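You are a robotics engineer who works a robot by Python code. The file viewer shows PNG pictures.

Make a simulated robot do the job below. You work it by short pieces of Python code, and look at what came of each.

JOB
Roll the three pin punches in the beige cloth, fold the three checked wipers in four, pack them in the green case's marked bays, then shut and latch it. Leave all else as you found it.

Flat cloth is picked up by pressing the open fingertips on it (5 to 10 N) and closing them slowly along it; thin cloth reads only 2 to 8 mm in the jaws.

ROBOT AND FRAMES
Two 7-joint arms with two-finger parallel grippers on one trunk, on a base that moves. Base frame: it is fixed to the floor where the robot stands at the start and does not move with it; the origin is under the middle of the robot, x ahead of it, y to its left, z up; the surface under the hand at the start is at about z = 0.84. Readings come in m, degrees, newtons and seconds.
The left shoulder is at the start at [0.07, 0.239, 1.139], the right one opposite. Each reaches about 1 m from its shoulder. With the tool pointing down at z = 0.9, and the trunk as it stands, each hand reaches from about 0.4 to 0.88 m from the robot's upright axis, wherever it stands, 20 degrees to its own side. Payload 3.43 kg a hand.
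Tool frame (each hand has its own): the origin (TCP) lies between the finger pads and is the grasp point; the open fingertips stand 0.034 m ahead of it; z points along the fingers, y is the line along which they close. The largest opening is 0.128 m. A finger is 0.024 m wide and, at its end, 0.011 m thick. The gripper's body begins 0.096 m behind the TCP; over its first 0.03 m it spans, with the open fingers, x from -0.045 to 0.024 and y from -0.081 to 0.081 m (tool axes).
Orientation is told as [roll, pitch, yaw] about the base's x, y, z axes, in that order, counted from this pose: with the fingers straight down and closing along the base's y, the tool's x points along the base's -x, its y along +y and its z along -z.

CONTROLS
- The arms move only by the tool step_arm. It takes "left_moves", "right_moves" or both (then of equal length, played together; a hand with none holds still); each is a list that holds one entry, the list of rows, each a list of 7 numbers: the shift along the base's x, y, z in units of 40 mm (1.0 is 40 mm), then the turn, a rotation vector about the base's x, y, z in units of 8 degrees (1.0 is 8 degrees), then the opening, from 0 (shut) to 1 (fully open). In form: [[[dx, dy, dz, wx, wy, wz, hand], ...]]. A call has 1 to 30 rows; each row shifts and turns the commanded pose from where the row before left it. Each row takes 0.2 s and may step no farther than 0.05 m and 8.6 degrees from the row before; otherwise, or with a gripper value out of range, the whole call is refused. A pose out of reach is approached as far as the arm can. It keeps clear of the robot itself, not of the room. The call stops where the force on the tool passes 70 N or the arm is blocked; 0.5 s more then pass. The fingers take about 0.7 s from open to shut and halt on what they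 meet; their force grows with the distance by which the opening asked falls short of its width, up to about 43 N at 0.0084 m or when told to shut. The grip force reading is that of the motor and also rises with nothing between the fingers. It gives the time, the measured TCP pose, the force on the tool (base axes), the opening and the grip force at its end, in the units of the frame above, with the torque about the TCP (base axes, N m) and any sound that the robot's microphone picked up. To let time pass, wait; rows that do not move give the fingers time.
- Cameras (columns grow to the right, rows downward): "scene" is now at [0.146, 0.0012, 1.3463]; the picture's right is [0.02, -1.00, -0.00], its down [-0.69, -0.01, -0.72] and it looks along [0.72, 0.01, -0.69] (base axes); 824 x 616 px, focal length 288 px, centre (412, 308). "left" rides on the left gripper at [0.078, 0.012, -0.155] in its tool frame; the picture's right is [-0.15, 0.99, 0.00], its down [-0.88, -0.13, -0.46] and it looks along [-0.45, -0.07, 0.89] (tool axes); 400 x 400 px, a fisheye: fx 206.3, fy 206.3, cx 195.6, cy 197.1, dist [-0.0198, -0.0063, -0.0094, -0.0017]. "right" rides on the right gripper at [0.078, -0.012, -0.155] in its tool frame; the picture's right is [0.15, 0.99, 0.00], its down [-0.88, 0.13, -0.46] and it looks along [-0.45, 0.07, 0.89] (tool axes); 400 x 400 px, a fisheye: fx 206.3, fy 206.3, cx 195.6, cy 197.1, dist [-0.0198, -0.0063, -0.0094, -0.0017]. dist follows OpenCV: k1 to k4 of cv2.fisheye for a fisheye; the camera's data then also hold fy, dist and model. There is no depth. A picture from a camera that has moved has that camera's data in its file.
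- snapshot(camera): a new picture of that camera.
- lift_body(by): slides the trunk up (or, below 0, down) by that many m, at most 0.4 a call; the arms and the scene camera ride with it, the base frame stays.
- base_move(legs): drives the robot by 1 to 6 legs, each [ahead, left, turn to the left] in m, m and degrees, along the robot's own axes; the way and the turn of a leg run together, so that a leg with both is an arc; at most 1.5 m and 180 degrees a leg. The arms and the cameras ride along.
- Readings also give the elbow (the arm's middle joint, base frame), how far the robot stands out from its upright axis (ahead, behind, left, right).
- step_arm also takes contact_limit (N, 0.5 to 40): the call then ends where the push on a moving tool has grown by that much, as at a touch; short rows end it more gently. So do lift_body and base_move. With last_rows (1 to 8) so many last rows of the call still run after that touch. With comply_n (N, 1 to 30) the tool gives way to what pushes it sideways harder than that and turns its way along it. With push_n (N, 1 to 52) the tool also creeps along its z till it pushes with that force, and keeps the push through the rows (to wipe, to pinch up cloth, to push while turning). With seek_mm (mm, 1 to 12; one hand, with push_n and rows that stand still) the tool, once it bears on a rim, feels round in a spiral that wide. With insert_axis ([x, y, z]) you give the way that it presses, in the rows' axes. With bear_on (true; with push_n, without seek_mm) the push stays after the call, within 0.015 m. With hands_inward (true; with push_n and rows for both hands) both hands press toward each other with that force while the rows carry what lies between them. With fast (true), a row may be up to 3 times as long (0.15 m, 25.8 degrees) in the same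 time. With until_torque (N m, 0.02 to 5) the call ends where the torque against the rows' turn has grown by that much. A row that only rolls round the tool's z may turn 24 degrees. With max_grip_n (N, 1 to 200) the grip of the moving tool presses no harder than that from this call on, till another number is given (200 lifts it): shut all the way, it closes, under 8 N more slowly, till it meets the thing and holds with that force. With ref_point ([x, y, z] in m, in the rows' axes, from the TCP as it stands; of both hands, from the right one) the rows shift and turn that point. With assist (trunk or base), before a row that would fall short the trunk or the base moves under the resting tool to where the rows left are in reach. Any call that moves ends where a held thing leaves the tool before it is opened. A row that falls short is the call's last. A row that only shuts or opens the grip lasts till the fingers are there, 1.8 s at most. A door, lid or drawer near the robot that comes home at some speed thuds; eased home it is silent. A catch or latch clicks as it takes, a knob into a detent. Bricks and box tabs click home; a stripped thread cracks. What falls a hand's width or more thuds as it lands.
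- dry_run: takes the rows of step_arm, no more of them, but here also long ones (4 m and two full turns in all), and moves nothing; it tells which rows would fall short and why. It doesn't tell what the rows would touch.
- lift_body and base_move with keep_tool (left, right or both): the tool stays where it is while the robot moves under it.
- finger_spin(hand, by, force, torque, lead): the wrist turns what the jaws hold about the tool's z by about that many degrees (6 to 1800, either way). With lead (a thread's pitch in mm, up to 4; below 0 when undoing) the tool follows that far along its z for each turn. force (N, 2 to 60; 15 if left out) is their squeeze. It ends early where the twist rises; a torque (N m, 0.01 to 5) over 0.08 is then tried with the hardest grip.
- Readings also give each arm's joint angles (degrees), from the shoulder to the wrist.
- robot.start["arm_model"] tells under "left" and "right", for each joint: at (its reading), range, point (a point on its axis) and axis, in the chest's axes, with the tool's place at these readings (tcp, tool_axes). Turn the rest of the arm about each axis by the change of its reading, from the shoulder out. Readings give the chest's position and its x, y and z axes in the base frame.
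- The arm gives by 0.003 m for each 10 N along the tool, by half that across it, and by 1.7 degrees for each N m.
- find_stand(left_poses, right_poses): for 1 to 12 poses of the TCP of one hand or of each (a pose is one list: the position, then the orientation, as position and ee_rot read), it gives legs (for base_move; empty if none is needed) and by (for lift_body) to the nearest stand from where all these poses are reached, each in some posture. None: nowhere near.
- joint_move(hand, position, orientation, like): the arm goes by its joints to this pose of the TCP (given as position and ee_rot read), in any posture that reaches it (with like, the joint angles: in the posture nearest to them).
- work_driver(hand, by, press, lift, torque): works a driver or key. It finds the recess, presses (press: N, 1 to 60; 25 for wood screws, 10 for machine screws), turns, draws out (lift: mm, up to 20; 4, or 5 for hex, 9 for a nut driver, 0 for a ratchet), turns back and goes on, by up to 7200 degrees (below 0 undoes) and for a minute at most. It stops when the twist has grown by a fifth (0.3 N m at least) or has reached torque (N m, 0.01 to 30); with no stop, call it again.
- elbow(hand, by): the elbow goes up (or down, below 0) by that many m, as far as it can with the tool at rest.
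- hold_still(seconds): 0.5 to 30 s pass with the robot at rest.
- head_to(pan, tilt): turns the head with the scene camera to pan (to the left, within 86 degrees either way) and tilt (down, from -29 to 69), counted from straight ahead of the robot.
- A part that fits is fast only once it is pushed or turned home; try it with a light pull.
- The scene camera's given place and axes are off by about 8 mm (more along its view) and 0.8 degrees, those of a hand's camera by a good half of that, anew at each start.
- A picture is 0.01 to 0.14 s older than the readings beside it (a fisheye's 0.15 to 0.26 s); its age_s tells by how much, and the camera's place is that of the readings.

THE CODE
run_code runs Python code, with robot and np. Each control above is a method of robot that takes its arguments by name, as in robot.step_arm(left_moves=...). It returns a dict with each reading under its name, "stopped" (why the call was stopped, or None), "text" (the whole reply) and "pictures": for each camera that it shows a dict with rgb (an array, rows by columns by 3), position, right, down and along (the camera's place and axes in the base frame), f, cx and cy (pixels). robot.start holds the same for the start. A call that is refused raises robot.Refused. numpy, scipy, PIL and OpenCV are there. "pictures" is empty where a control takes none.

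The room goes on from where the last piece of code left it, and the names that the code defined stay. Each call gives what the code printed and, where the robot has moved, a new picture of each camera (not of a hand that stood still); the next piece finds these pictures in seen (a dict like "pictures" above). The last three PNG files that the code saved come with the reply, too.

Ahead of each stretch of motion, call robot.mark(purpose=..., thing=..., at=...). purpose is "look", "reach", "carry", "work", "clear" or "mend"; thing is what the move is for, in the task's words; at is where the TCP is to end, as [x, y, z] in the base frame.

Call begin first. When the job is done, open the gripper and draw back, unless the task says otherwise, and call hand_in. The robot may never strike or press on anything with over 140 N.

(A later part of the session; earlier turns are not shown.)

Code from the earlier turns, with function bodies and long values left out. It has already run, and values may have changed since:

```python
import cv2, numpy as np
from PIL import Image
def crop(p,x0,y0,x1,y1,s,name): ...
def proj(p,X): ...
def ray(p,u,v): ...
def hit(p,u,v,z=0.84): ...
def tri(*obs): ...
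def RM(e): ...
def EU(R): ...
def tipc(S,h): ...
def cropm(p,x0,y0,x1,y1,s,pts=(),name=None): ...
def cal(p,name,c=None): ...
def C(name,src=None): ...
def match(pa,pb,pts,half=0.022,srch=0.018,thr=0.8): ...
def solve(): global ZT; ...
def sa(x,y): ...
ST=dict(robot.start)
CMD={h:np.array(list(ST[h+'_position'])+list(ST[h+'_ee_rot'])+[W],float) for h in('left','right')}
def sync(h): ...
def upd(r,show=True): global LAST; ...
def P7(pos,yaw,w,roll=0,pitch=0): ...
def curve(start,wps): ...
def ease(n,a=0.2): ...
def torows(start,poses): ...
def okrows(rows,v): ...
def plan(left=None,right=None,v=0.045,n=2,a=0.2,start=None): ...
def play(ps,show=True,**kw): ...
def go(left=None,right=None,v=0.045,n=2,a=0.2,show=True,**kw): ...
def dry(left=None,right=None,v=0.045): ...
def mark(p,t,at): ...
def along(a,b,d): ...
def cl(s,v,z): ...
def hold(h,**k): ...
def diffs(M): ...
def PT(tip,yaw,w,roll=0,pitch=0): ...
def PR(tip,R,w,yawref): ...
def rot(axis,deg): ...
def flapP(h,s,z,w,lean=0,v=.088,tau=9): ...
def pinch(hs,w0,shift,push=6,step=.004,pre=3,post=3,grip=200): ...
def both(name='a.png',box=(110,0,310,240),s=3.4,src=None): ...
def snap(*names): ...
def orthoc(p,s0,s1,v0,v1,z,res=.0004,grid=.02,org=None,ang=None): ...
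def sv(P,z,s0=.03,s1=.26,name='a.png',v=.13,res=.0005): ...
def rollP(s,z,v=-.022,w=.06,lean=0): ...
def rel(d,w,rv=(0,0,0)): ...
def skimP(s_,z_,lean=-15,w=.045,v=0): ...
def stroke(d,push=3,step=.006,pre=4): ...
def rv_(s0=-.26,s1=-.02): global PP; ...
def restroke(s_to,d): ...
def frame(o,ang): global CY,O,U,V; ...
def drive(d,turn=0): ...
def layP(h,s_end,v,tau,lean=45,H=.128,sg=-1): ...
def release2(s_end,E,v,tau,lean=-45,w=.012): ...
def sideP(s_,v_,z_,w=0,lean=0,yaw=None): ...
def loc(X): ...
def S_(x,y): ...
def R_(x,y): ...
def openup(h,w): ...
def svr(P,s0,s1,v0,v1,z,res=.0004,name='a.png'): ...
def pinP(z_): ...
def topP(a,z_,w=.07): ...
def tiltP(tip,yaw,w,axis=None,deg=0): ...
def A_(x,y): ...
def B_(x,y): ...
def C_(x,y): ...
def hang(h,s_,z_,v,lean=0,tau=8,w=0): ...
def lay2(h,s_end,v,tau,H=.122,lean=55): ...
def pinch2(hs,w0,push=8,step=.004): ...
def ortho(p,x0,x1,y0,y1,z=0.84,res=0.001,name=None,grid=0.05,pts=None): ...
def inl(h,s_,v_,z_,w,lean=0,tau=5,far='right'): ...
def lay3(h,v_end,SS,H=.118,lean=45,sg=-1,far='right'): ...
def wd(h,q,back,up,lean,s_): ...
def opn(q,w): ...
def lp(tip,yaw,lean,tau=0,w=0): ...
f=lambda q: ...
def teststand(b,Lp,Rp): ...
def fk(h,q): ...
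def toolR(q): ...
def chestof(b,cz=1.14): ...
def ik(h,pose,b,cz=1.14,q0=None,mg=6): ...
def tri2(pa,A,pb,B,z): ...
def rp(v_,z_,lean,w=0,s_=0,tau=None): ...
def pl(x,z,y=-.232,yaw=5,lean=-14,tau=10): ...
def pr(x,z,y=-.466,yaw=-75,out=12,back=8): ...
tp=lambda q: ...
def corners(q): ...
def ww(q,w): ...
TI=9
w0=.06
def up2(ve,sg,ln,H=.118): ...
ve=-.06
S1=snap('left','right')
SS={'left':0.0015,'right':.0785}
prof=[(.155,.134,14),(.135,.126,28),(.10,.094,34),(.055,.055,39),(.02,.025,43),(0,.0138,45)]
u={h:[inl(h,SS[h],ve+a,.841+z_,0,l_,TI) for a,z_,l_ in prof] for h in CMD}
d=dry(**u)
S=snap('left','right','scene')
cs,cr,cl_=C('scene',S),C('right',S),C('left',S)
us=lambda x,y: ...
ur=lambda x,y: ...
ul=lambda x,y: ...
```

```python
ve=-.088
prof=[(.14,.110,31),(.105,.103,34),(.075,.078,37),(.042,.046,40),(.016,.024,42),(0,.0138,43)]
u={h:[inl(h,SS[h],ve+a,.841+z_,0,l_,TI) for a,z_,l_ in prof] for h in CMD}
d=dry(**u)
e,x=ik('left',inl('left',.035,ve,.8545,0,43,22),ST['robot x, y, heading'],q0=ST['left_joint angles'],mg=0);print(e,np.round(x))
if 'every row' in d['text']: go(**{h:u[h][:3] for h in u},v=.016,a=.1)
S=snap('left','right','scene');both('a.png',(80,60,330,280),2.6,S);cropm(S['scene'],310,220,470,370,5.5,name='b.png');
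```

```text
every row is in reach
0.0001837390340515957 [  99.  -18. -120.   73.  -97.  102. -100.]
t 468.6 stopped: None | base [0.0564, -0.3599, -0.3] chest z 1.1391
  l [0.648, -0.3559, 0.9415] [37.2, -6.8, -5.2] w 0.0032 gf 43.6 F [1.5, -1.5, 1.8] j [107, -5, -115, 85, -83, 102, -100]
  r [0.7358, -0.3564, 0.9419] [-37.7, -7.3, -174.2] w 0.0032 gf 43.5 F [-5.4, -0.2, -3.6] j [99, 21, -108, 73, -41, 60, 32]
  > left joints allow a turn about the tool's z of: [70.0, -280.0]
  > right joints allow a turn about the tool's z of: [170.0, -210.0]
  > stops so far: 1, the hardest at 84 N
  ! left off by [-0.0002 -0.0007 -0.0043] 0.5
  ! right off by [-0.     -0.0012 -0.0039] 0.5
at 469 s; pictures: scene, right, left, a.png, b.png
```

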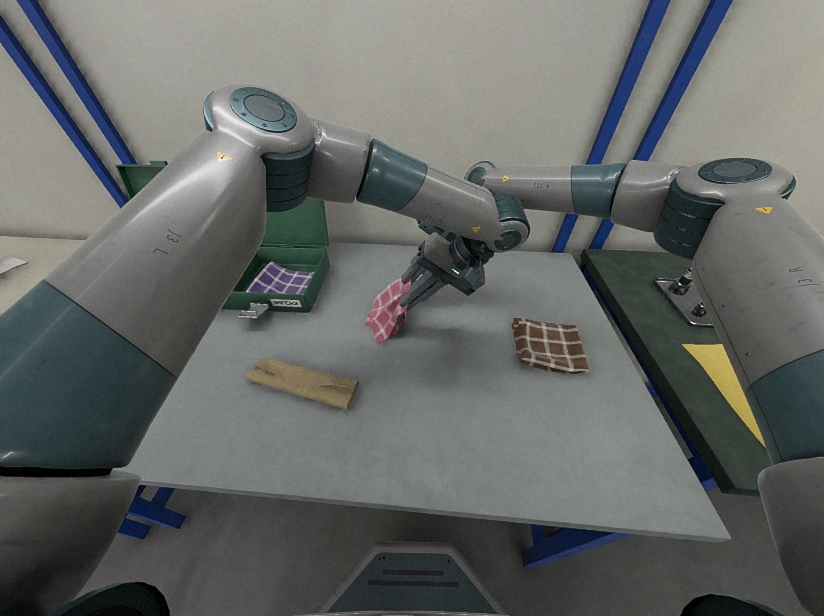

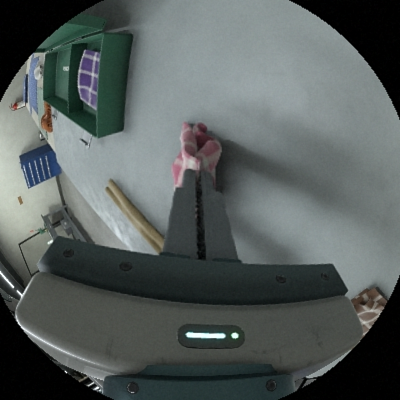

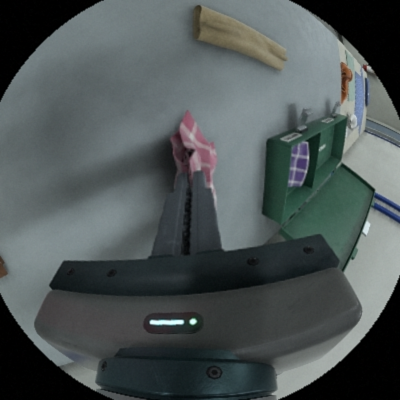

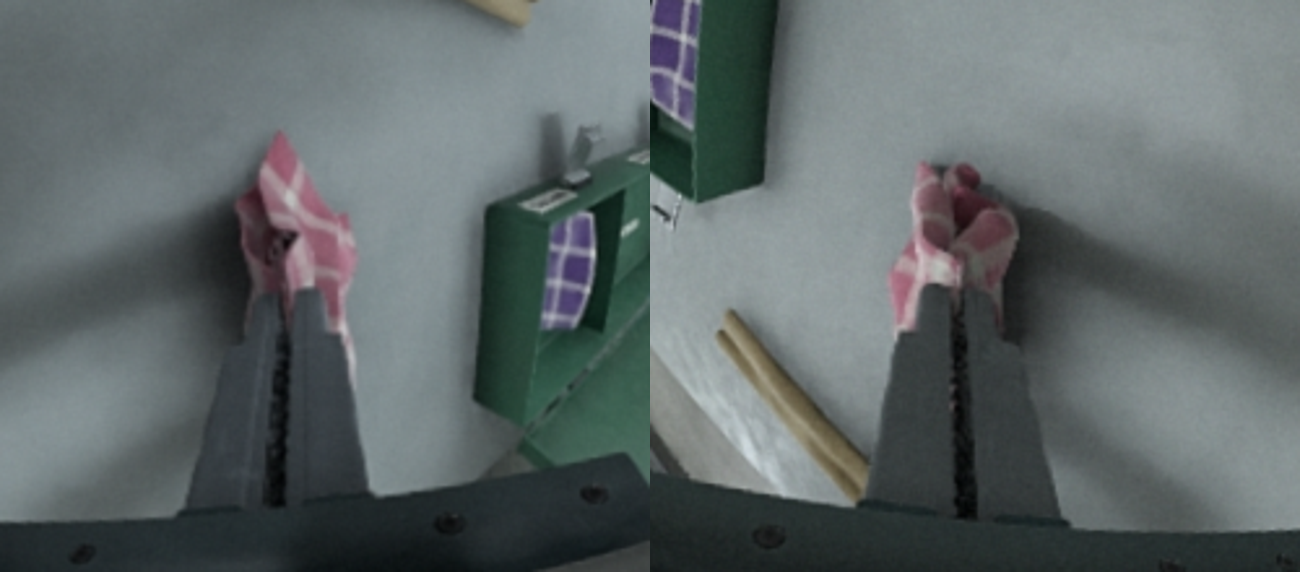

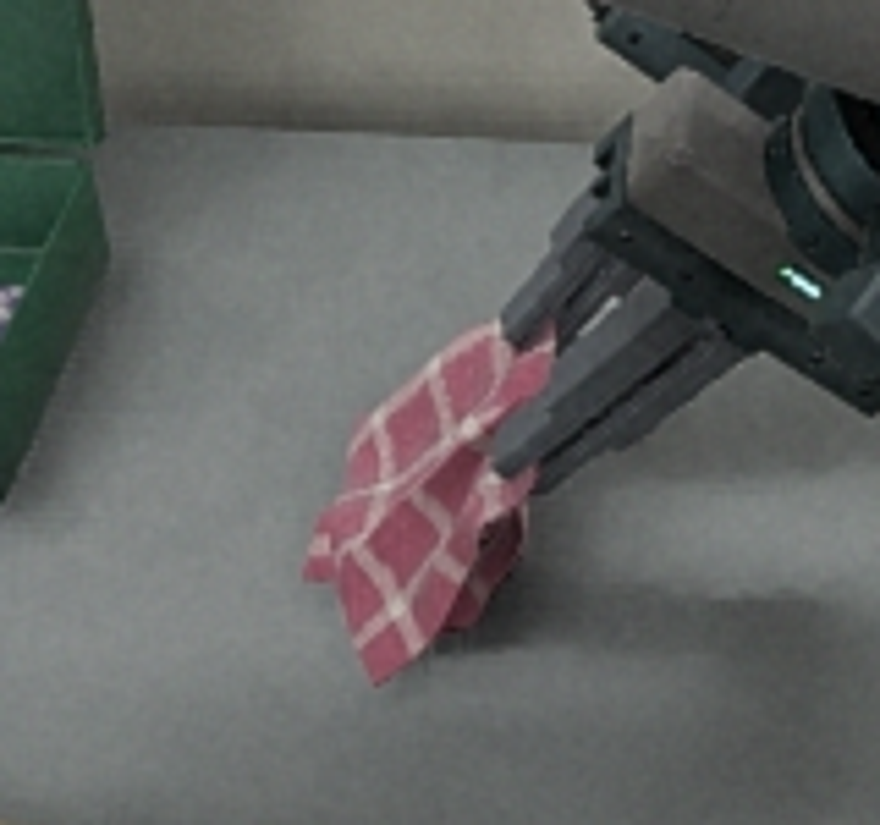

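```python
go(**{h:u[h][3:] for h in u},v=.02,a=.15)
S=snap('left','right','scene');both('a.png',(80,60,330,280),2.6,S);cropm(S['scene'],350,260,470,370,8,name='b.png');
```

```text
t 473.0 stopped: None | base [0.0564, -0.3598, -0.3] chest z 1.1391
  l [0.6484, -0.434, 0.8748] [43.4, -6.3, -5.7] w 0.0032 gf 42.9 F [1.6, -2.7, 2.5] j [98, -20, -120, 65, -85, 105, -104]
  r [0.7362, -0.4343, 0.8767] [-43.6, -6.7, -173.4] w 0.0032 gf 43.4 F [-6.6, 0.1, -1.9] j [90, 30, -105, 73, -41, 60, 20]
  > left joints allow a turn about the tool's z of: [60.0, -270.0]
  > right joints allow a turn about the tool's z of: [180.0, -200.0]
  > stops so far: 1, the hardest at 84 N
  ! left off by [ 0.0002 -0.0011 -0.0046] 0.5
  ! right off by [ 0.0004 -0.0014 -0.0027] 0.5
at 473 s; pictures: scene, right, left, a.png, b.png
```

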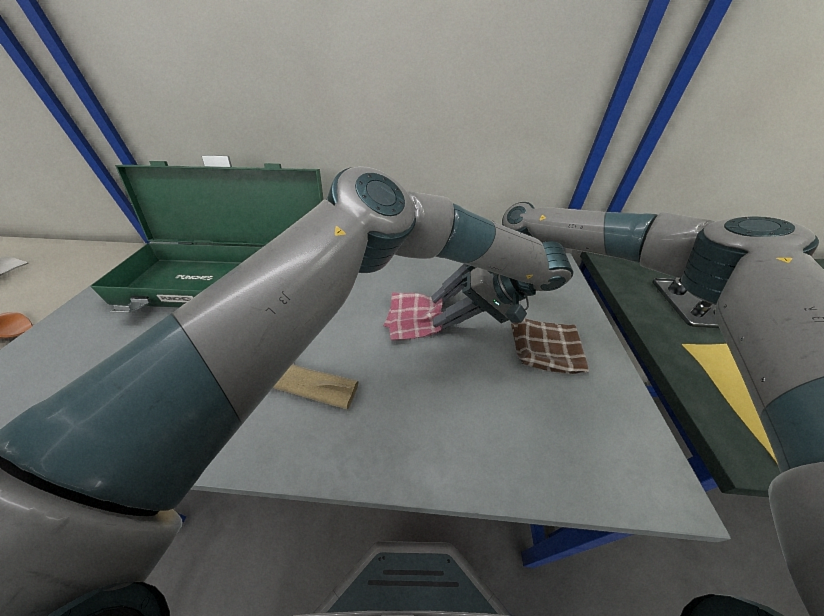

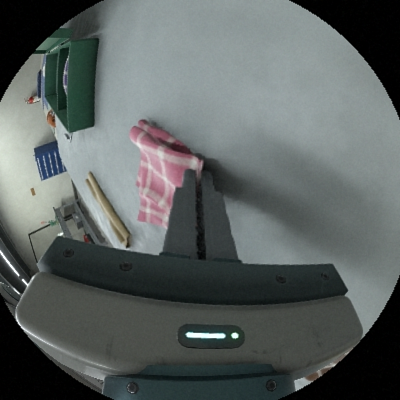

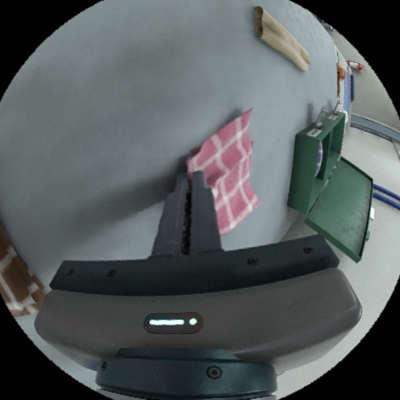

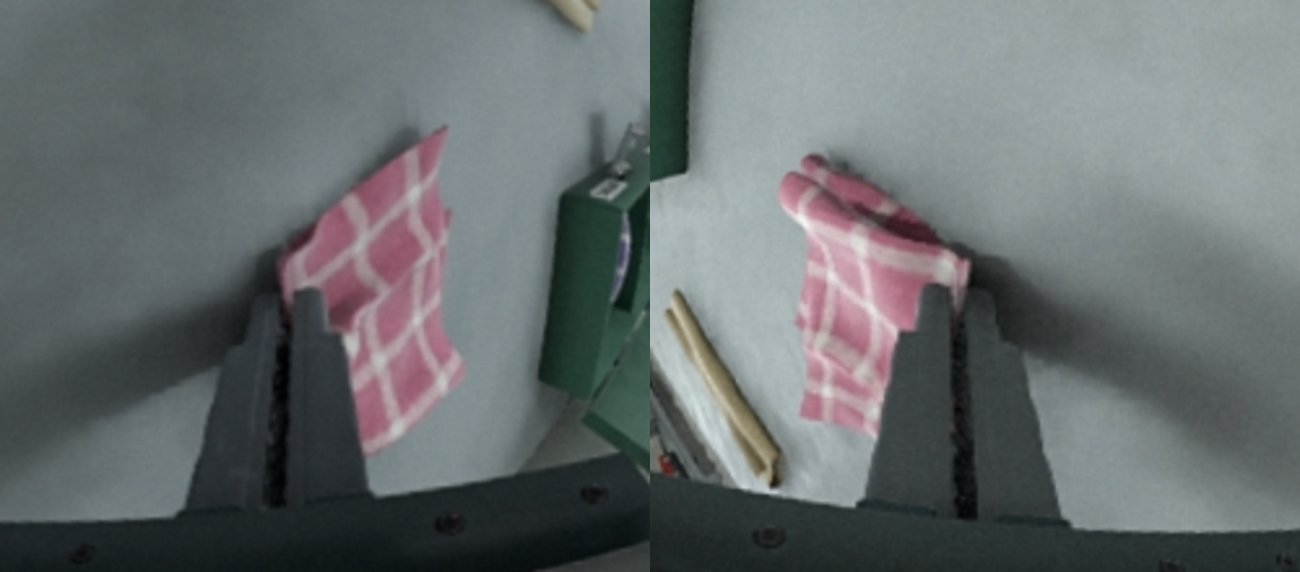

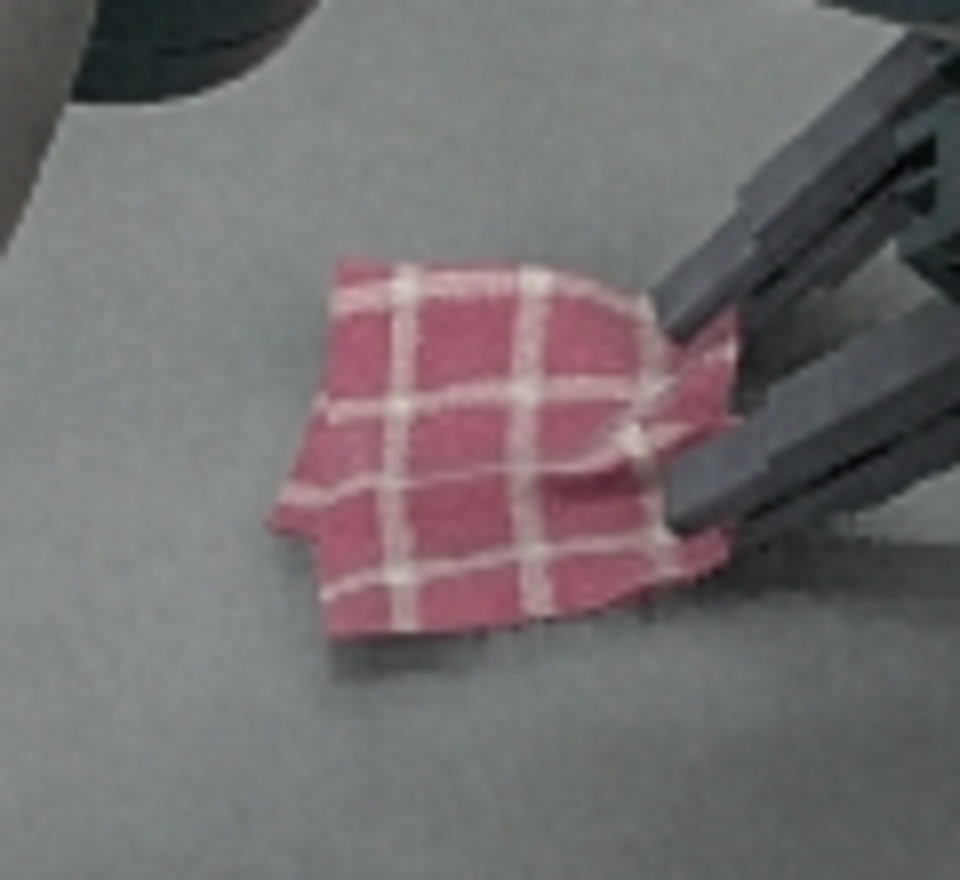

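```python
g=inl('left',.033,ve+.002,.856,0,43,20)
q1=opn(inl('left',.0015,ve-.002,.855,0,43,9),.018)
q2=opn(inl('left',.01,ve-.003,.855,0,43,15),.021)
q3=opn(inl('left',.033,ve+.001,.856,0,43,20),.021)
d=dry(left=[q1,q2,q3,g])
if 'every row' in d['text']:
    mark('reach','pink checked wiper',g)
    go(left=[q1],n=2,a=0,show=False)
    go(left=[q2,q3],v=.012,n=5)
    S=snap('left','right','scene');both('a.png',(100,60,320,280),3,S);cropm(S['scene'],370,270,470,360,9,name='b.png');
```

```text
every row is in reach
  ! left off by [-0.0004  0.0003 -0.0047] 0.7
t 476.4 stopped: None | base [0.0564, -0.3599, -0.3] chest z 1.1391
  l [0.6732, -0.4229, 0.8817] [44.9, -14.0, -13.4] w 0.0205 gf 0.2 F [-2.0, -2.5, 1.7] j [101, -18, -122, 73, -92, 100, -101]
  r [0.7364, -0.4345, 0.8761] [-43.7, -6.4, -173.5] w 0.0032 gf 42.7 F [-3.2, -0.2, -1.3] j [90, 30, -105, 73, -41, 59, 20]
  > left joints allow a turn about the tool's z of: [70.0, -270.0]
  > stops so far: 1, the hardest at 84 N
  ! left off by [-0.0002  0.0002 -0.0048] 0.8
at 476 s; pictures: scene, left, a.png, b.png
```

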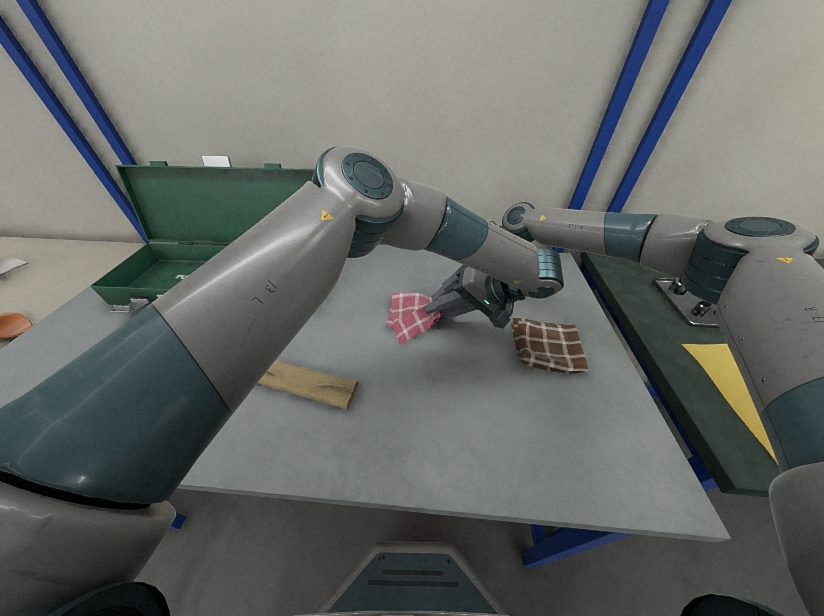

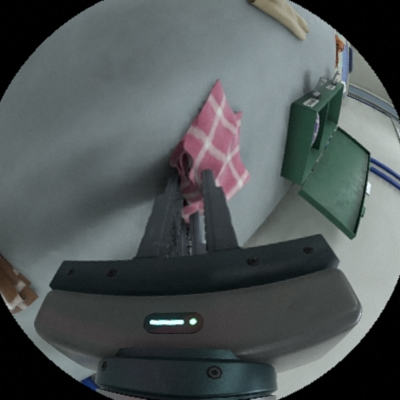

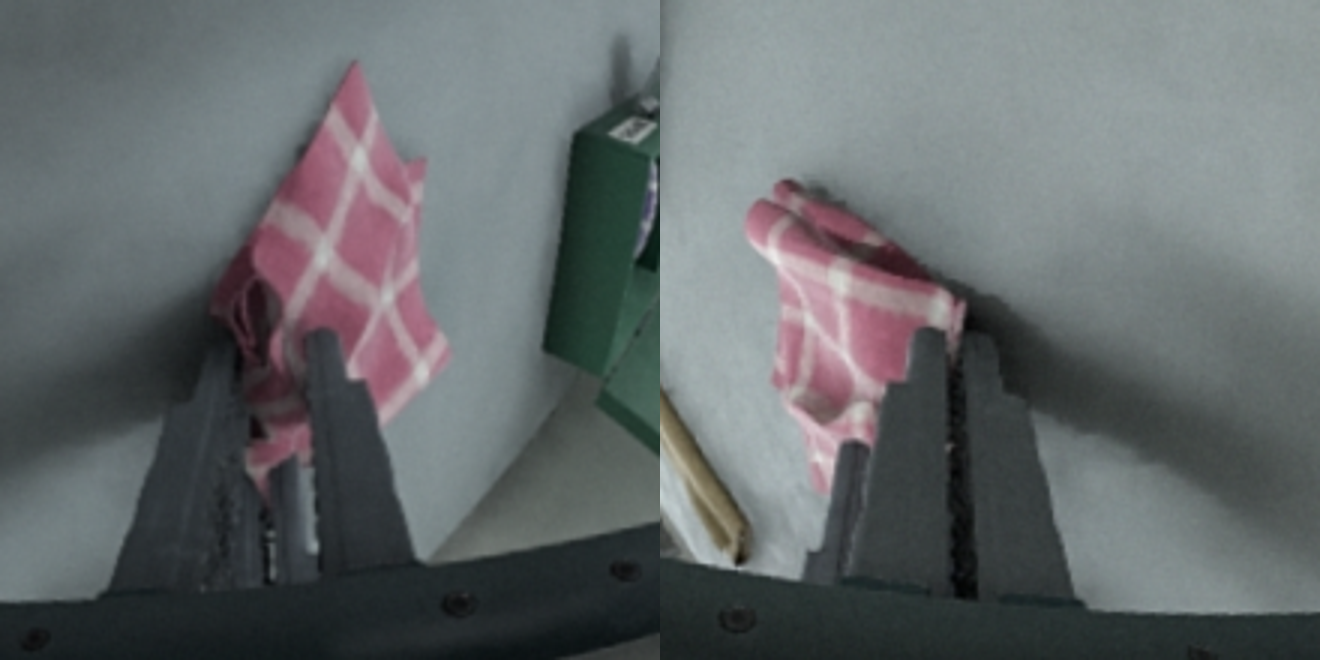

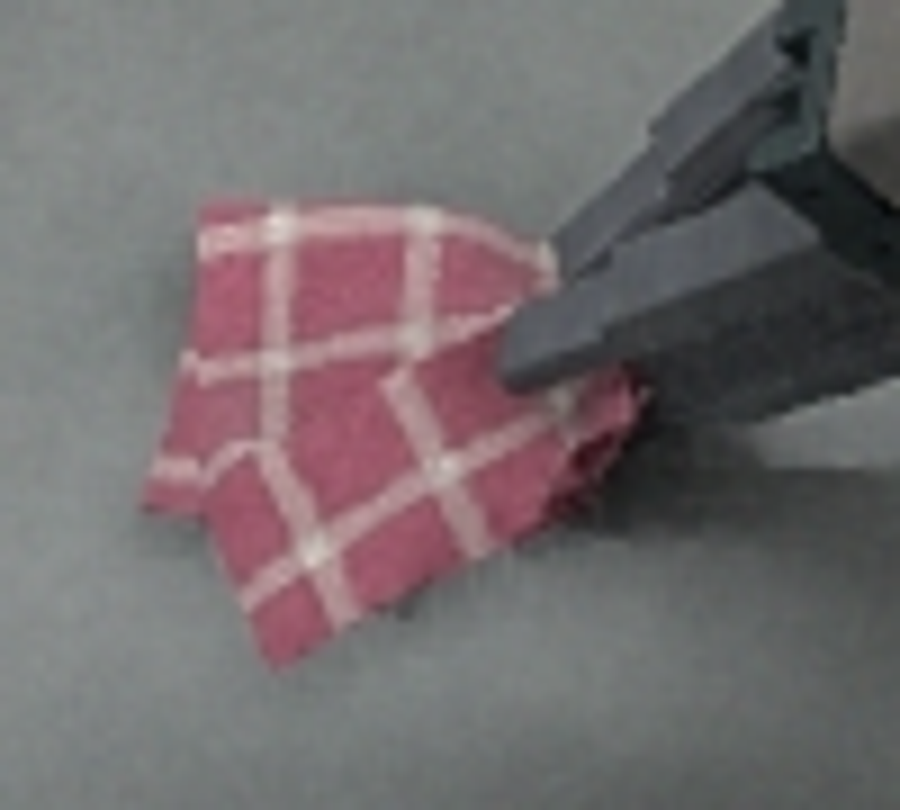

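```python
cs,cr,cl_=C('scene',S),C('right',S),C('left',S)
us=lambda x,y:(370+x/9-.5,270+y/9-.5);ur=lambda x,y:(100+(x-660)/3-.5,60+y/3-.5);ul=lambda x,y:(100+x/3-.5,60+y/3-.5)
print('top corner',tri((cs,*us(278,672)),(cl_,*ul(356,60))))
print('inner corner',tri((cs,*us(143,508)),(cl_,*ul(428,157))))
print('far left',tri((cs,*us(200,235)),(cl_,*ul(450,350)),(cr,*ur(750,220))))
print('spine near',tri((cs,*us(640,395)),(cl_,*ul(245,385))))
u0=lambda x,y:(350+x/8-.5,260+y/8-.5)
print('before',hit(cs,*u0(330,637),.855),hit(cs,*u0(268,520),.848))
Image.fromarray(np.hstack([cropm(S['left'],150,70,260,240,6),cropm(S['right'],115,105,225,275,6)])).save('a.png')
```

```text
top corner (array([ 0.59927263, -0.32950376,  0.84224723]), [0.0015149894243387109, 0.0015149894243387668])
inner corner (array([ 0.65061823, -0.29261746,  0.84587794]), [0.0013739166324713535, 0.0013739166324713882])
far left (array([ 0.74491706, -0.30092061,  0.86157139]), [0.004497746478515039, 0.0027830865599259534, 0.0022304054666893373])
spine near (array([ 0.66955817, -0.42241023,  0.86865228]), [0.00032945486530616246, 0.00032945486530612295])
before [ 0.6011076  -0.30883971  0.855     ] [ 0.65136095 -0.28715018  0.848     ]
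at 476 s; pictures: a.png
```

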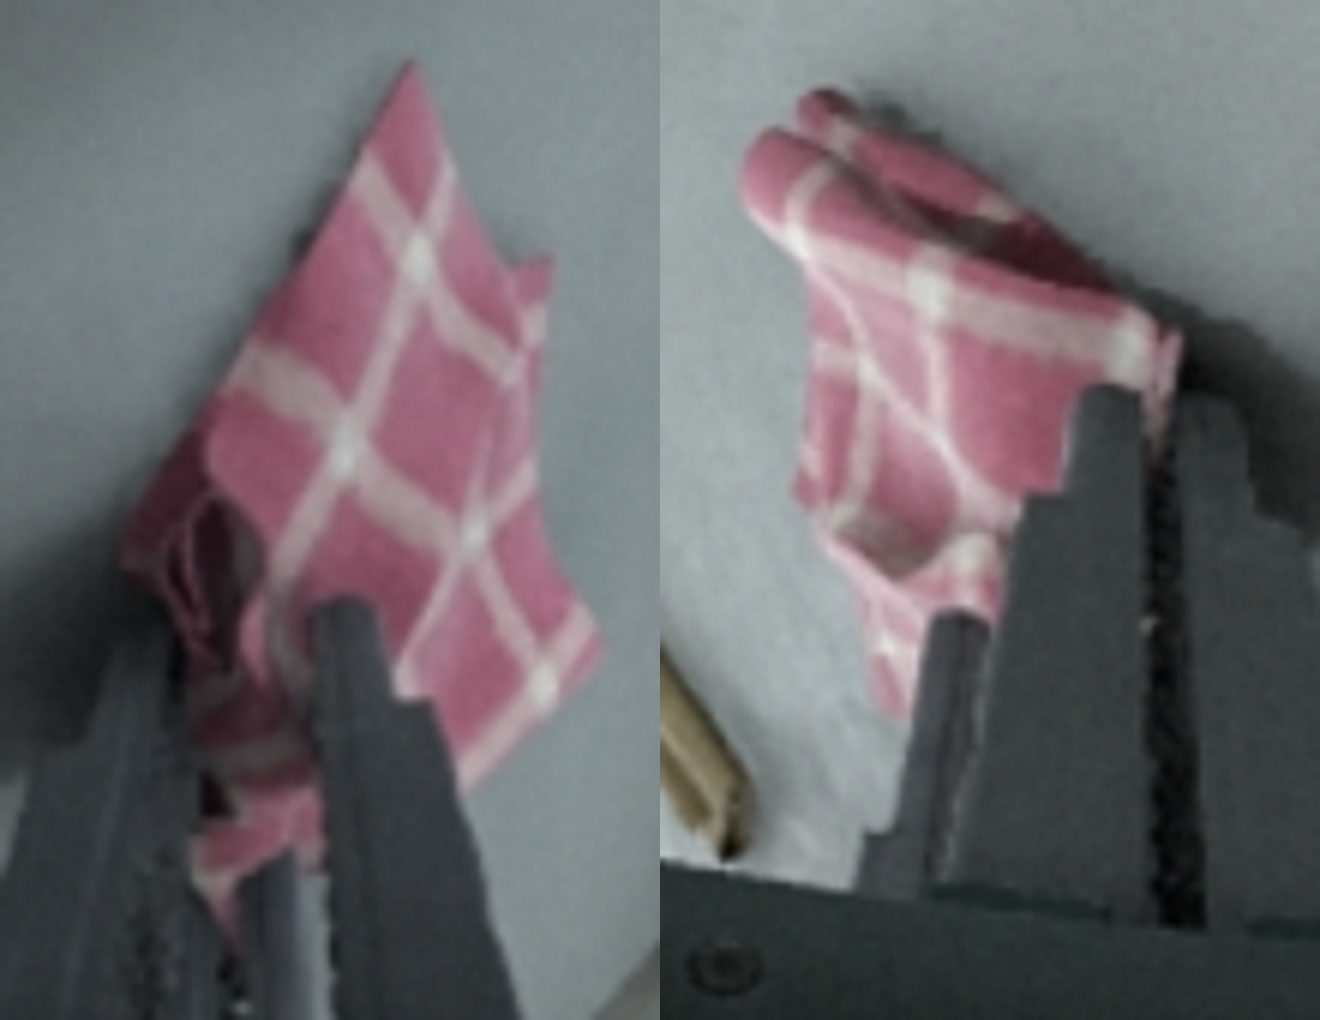

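```python
mark('mend','pink checked wiper',[0.615,-0.334,0.90])
go(right=[openup('right',.016)],n=2,a=0,show=False)
Lw=[inl('left',.03,ve-.014,.841+.045,.025,42,19),inl('left',.01,ve-.01,.841+.09,.03,25,12),P7([0.625,-0.35,0.965],35,.036),P7([0.612,-0.333,0.915],72,.036)]
Rw=[inl('right',.083,ve-.018,.841+.04,.016,43,9),inl('right',.09,ve-.05,.841+.09,.025,32,7),P7([0.73,-0.52,1.0],-150,.04,-12,0),P7([0.68,-0.58,1.02],-100,.04)]
d=dry(Lw,Rw)
if 'every row' in d['text']: go(Lw,Rw,a=.25)
S=snap('scene','left','right')
Image.fromarray(np.hstack([cropm(S['left'],100,80,300,280,3.3),cropm(S['scene'],360,270,470,380,6)])).save('a.png')
Image.fromarray(np.hstack([ortho(C(n,S),0.56,0.78,-0.46,-0.26,z=.843,res=0.0004,grid=.02) for n in('scene','left','right')])).save('c.png')
```

```text
! right off by [ 0.001  -0.0007 -0.004 ] 0.5
every row is in reach
t 482.1 stopped: None | base [0.0564, -0.3599, -0.3] chest z 1.1391
  l [0.6122, -0.3328, 0.9097] [0.4, 0.4, 71.9] w 0.0356 gf 0.0 F [-0.2, -0.5, -0.3] j [104, 19, -107, 104, -79, 75, -26]
  r [0.6812, -0.5804, 1.0162] [-0.3, 0.0, -100.0] w 0.0396 gf 0.1 F [-0.3, 0.1, 0.1] j [116, 36, -112, 95, -70, 83, -27]
  > left joints allow a turn about the tool's z of: [140.0, -220.0]
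  > right joints allow a turn about the tool's z of: [210.0, -140.0]
  > stops so far: 1, the hardest at 84 N
  ! left off by [ 0.0002  0.0002 -0.0053] 0.6
  ! right off by [ 0.0012 -0.0004 -0.0038] 0.3
at 482 s; pictures: scene, right, left, a.png, c.png
```

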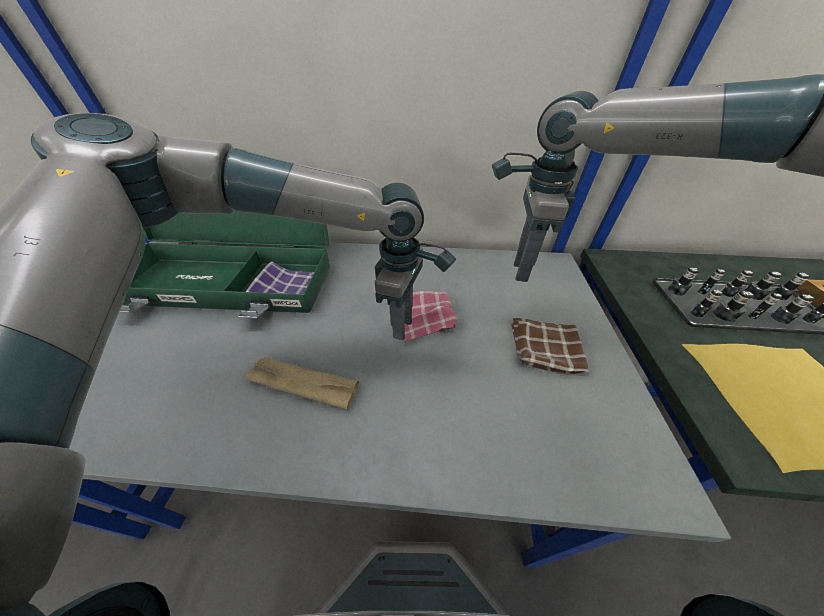

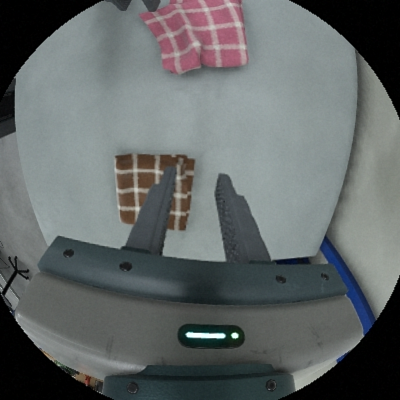

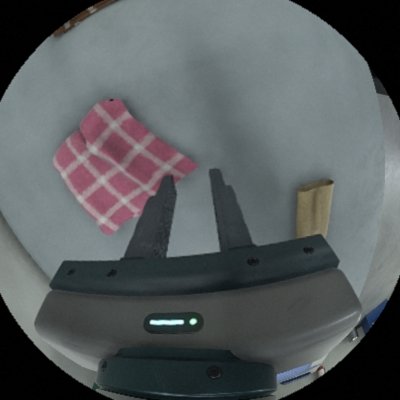

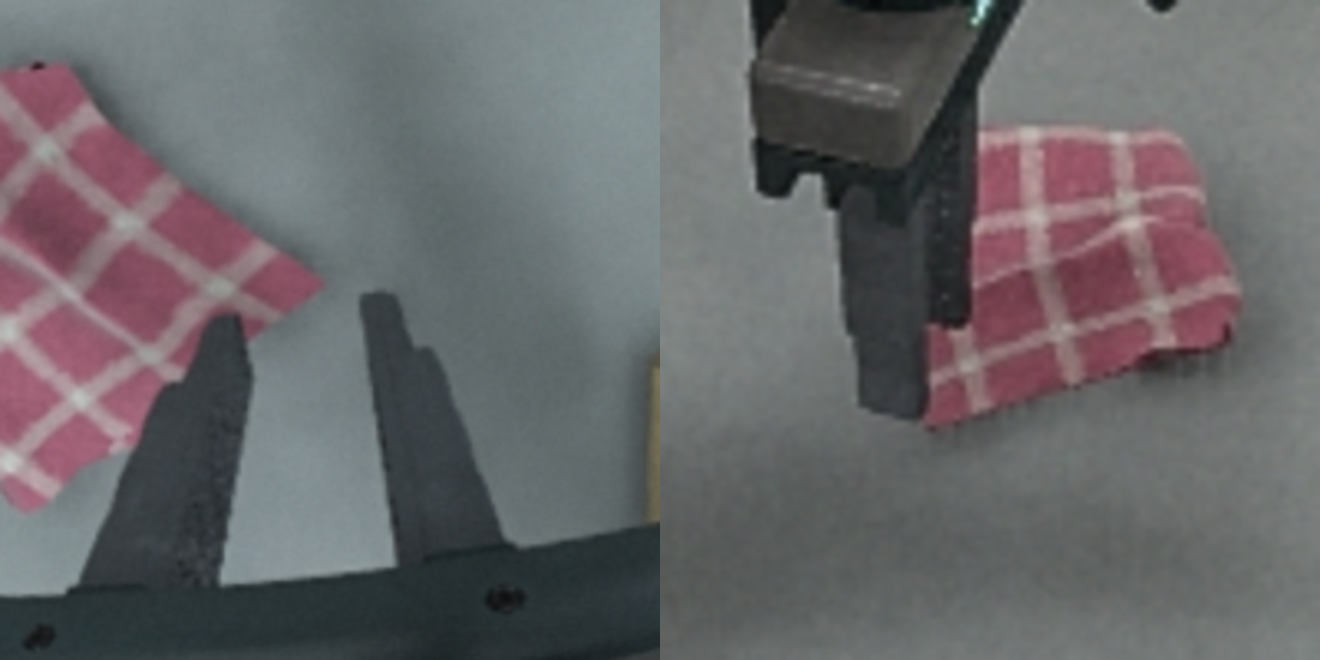

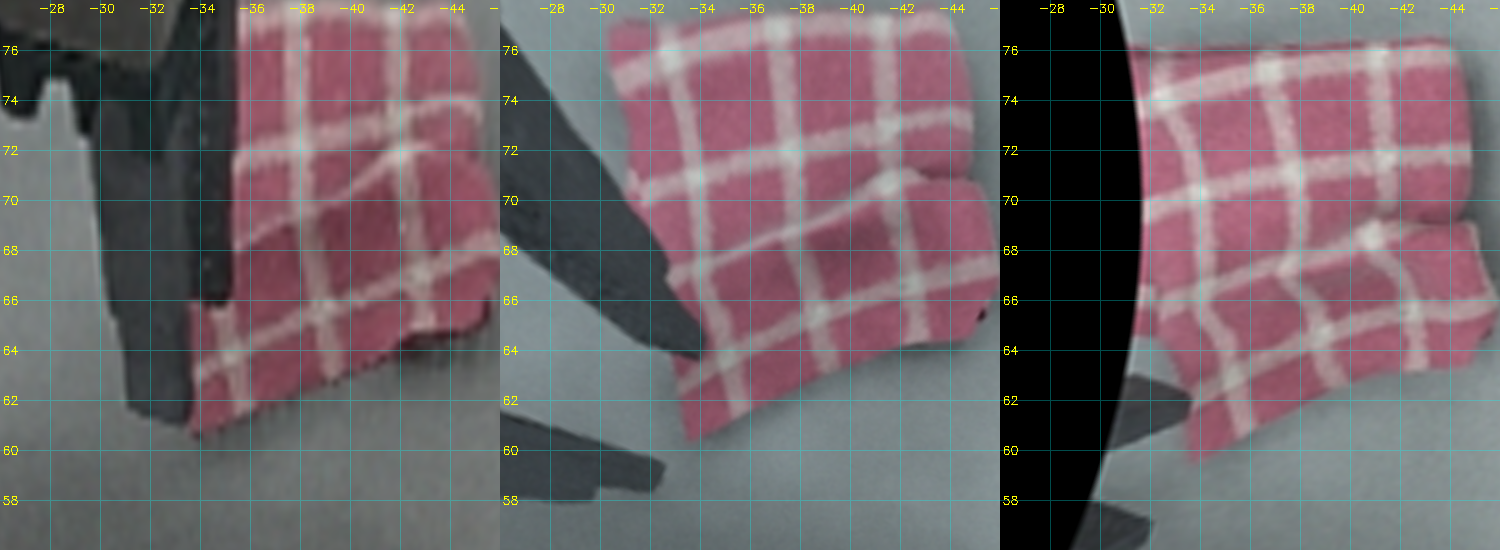

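```python
go(left=[P7([0.6145,-0.3395,0.892],72,.033),P7([0.6145,-0.3395,0.8785],72,.033)],v=.014,show=False)
pinch2(['left'],.033,push=7,step=.005)
if ST['left_grip_width']>.0009:
    go(left=[P7([0.618,-0.338,0.905],74,0),P7([0.635,-0.33,0.945],78,0)],v=.02)
S=snap('scene','left','right')
Image.fromarray(np.hstack([cropm(S['left'],100,80,300,280,3.3),cropm(S['scene'],360,260,470,370,6),cropm(S['right'],110,0,270,110,6)[:660,:660]])).save('a.png')
```

```text
t 490.7 stopped: None | base [0.0564, -0.3598, -0.3] chest z 1.1394
  l [0.6155, -0.3397, 0.8768] [0.0, 0.5, 71.9] w 0.0 gf 33.3 F [1.3, -0.1, 6.5] j [102, 18, -109, 103, -82, 72, -26]
  r [0.681, -0.5802, 1.0164] [-0.4, -0.1, -100.0] w 0.0396 gf 0.0 F [-0.3, -0.3, 0.2] j [116, 36, -112, 95, -70, 83, -27]
  > left joints allow a turn about the tool's z of: [140.0, -220.0]
  > stops so far: 1, the hardest at 84 N
at 491 s; pictures: scene, left, a.png
```

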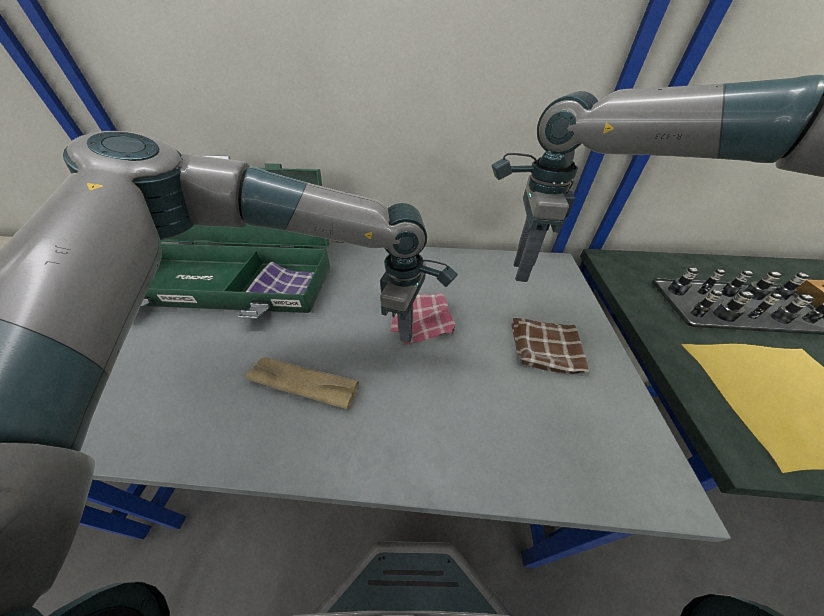

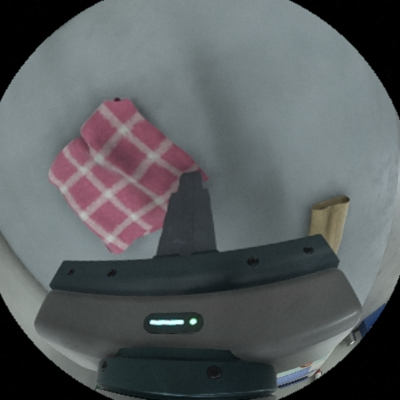

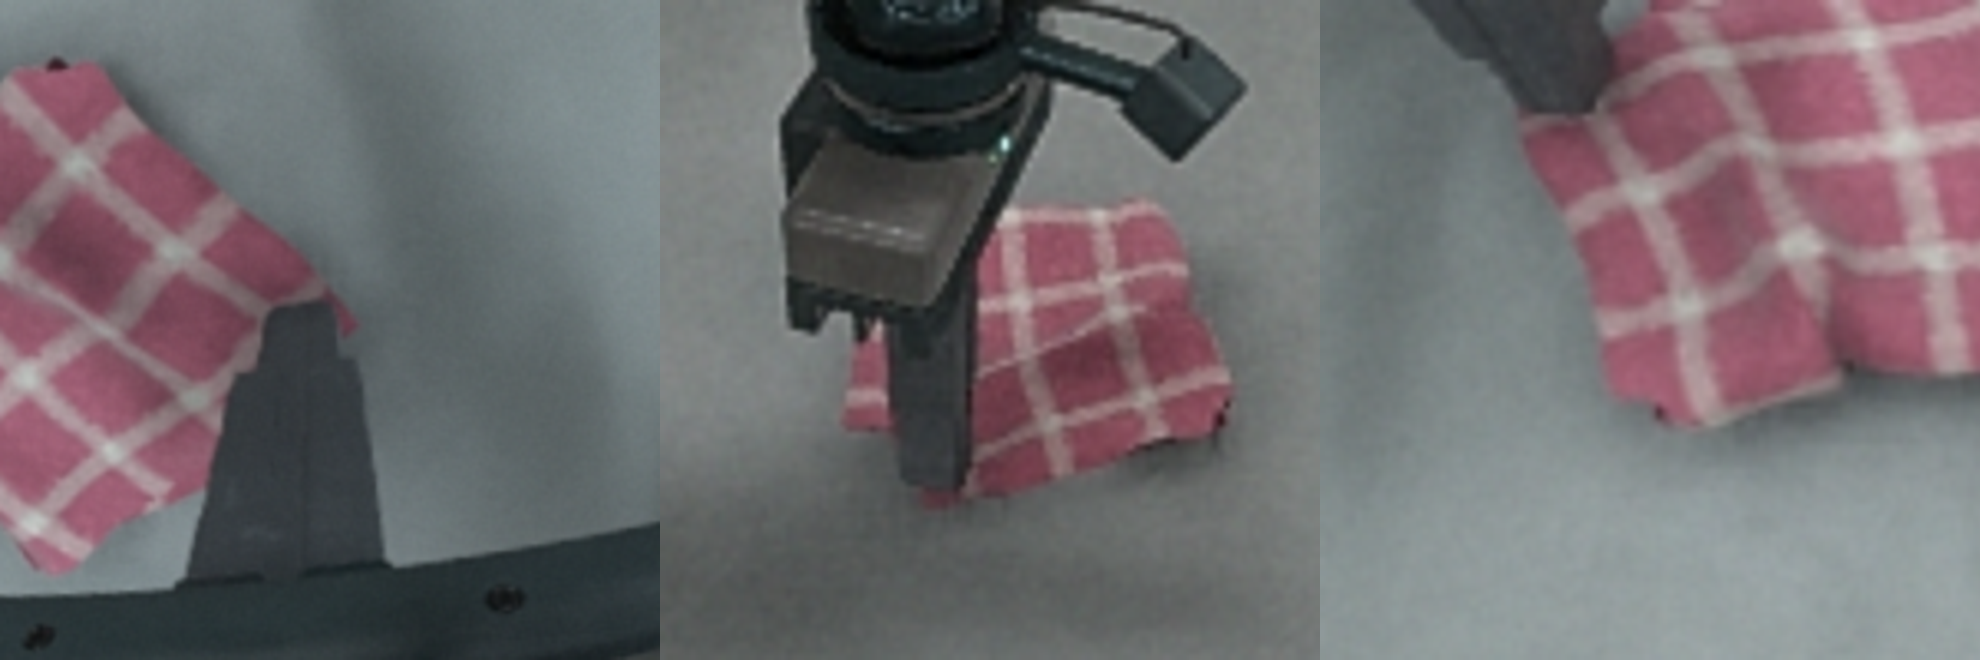

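```python
Image.fromarray(np.hstack([ortho(C(n,S),0.57,0.71,-0.42,-0.27,z=.843,res=0.0003,grid=.02) for n in('scene','left','right')])).save('c.png')
cs,cr,cl_=C('scene',S),C('right',S),C('left',S)
us=lambda x,y:(360+(x-660)/6-.5,260+y/6-.5);ul=lambda x,y:(100+x/3.3-.5,80+y/3.3-.5);ur=lambda x,y:(110+(x-1320)/6-.5,y/6-.5)
print('a',tri((cs,*us(920,507)),(cl_,*ul(356,335))))
print('6th x1',tri((cr,*ur(1712,55)),(cl_,*ul(193,400))))
print('6th x2',tri((cr,*ur(1752,145)),(cl_,*ul(95,325)),(cs,*us(1030,355))))
print('7th x2',tri((cr,*ur(1645,192)),(cl_,*ul(175,255)),(cs,*us(1052,428))))
```

```text
a (array([ 0.60134399, -0.33309387,  0.83948346]), [0.00156104606317811, 0.0015610460631780817])
6th x1 (array([ 0.65495692, -0.33942116,  0.85101974]), [0.00017970254188225557, 0.0001797025418820928])
6th x2 (array([ 0.66520409, -0.37555818,  0.85645032]), [0.0011070460086890592, 0.0012672054199414902, 0.0014198298020046513])
7th x2 (array([ 0.63667775, -0.38258934,  0.84501106]), [0.0002865123269627321, 0.0019626255213783445, 0.0021982096491997066])
at 491 s; pictures: c.png
```

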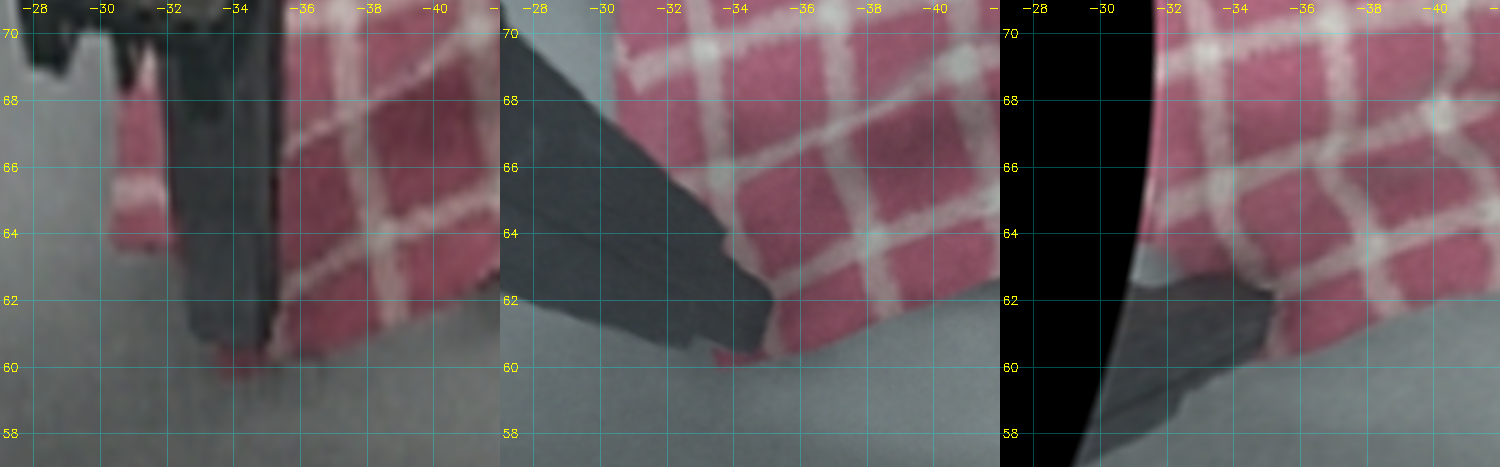

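```python
dg=np.array([np.cos(np.radians(-27)),np.sin(np.radians(-27)),0]);ax=np.array([-dg[1],dg[0],0])
c=np.array([0.599,-0.333,0])+dg*.0195
q=lambda z,w:tiltP(c+[0,0,z],63,w,ax,-2.5)
print(RM(q(.85,0)[3:6])[:,2])
go(left=[hold('left',dz=.012),q(.862,.047)],v=.015,n=3,show=False)
go(left=[q(.862,.047),q(.8445,.047)],v=.012,n=3,show=False)
S=snap('left');cropm(S['left'],120,100,280,240,5,name='b.png')
```

```text
[ 0.03886516 -0.01980279 -0.99904822]
  ! left off by [-0.0017  0.0007 -0.0034] 0.2
at 493 s; pictures: scene, left, b.png
```

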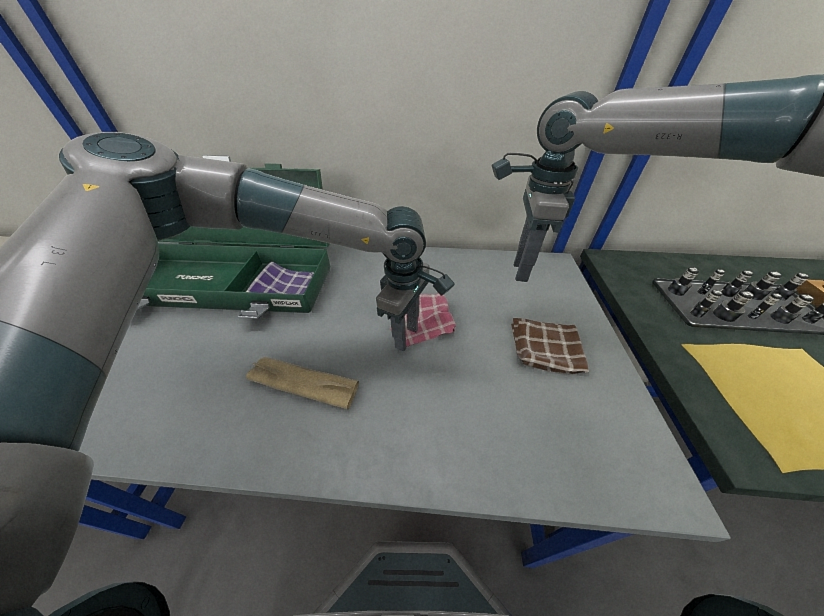

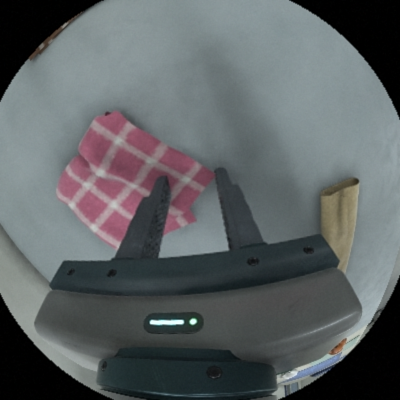

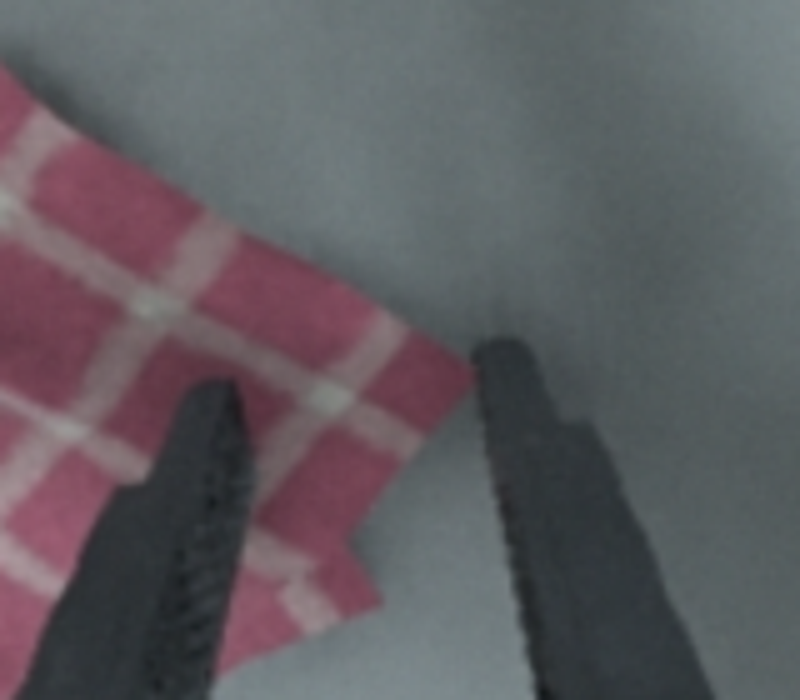

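```python
pinch2(['left'],.047,push=8,step=.005)
if ST['left_grip_width']>.0009:
    go(left=[P7([0.619,-0.341,0.905],66,0),P7([0.635,-0.335,0.945],72,0)],v=.02)
S=snap('scene','left','right')
Image.fromarray(np.hstack([cropm(S['left'],100,80,300,280,3.3),cropm(S['scene'],360,260,470,370,6),cropm(S['right'],110,0,270,110,6)[:660,:660]])).save('a.png')
```

```text
t 496.6 stopped: None | base [0.0564, -0.3599, -0.3] chest z 1.1395
  l [0.6144, -0.3413, 0.8775] [-2.7, -0.1, 63.1] w 0.0022 gf 42.8 F [0.9, -1.8, 8.5] j [101, 18, -109, 105, -86, 71, -32]
  r [0.6808, -0.5803, 1.0165] [-0.3, -0.1, -100.0] w 0.0396 gf 0.0 F [-0.4, -0.5, 0.3] j [116, 36, -112, 95, -70, 83, -27]
  > left joints allow a turn about the tool's z of: [140.0, -220.0]
  > stops so far: 1, the hardest at 84 N
t 498.1 stopped: None | base [0.0564, -0.3599, -0.3] chest z 1.1394
  l [0.6346, -0.334, 0.9413] [0.6, 0.3, 71.7] w 0.0022 gf 42.7 F [-0.4, -0.9, -0.7] j [106, 19, -105, 99, -76, 78, -31]
  r [0.6811, -0.5802, 1.0164] [-0.4, -0.1, -100.0] w 0.0396 gf 0.0 F [0.0, -0.2, 0.4] j [116, 36, -112, 95, -70, 83, -27]
  > left joints allow a turn about the tool's z of: [140.0, -230.0]
  > stops so far: 1, the hardest at 84 N
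  ! left off by [-0.0004  0.001  -0.0037] 0.7
at 498 s; pictures: scene, left, a.png
```

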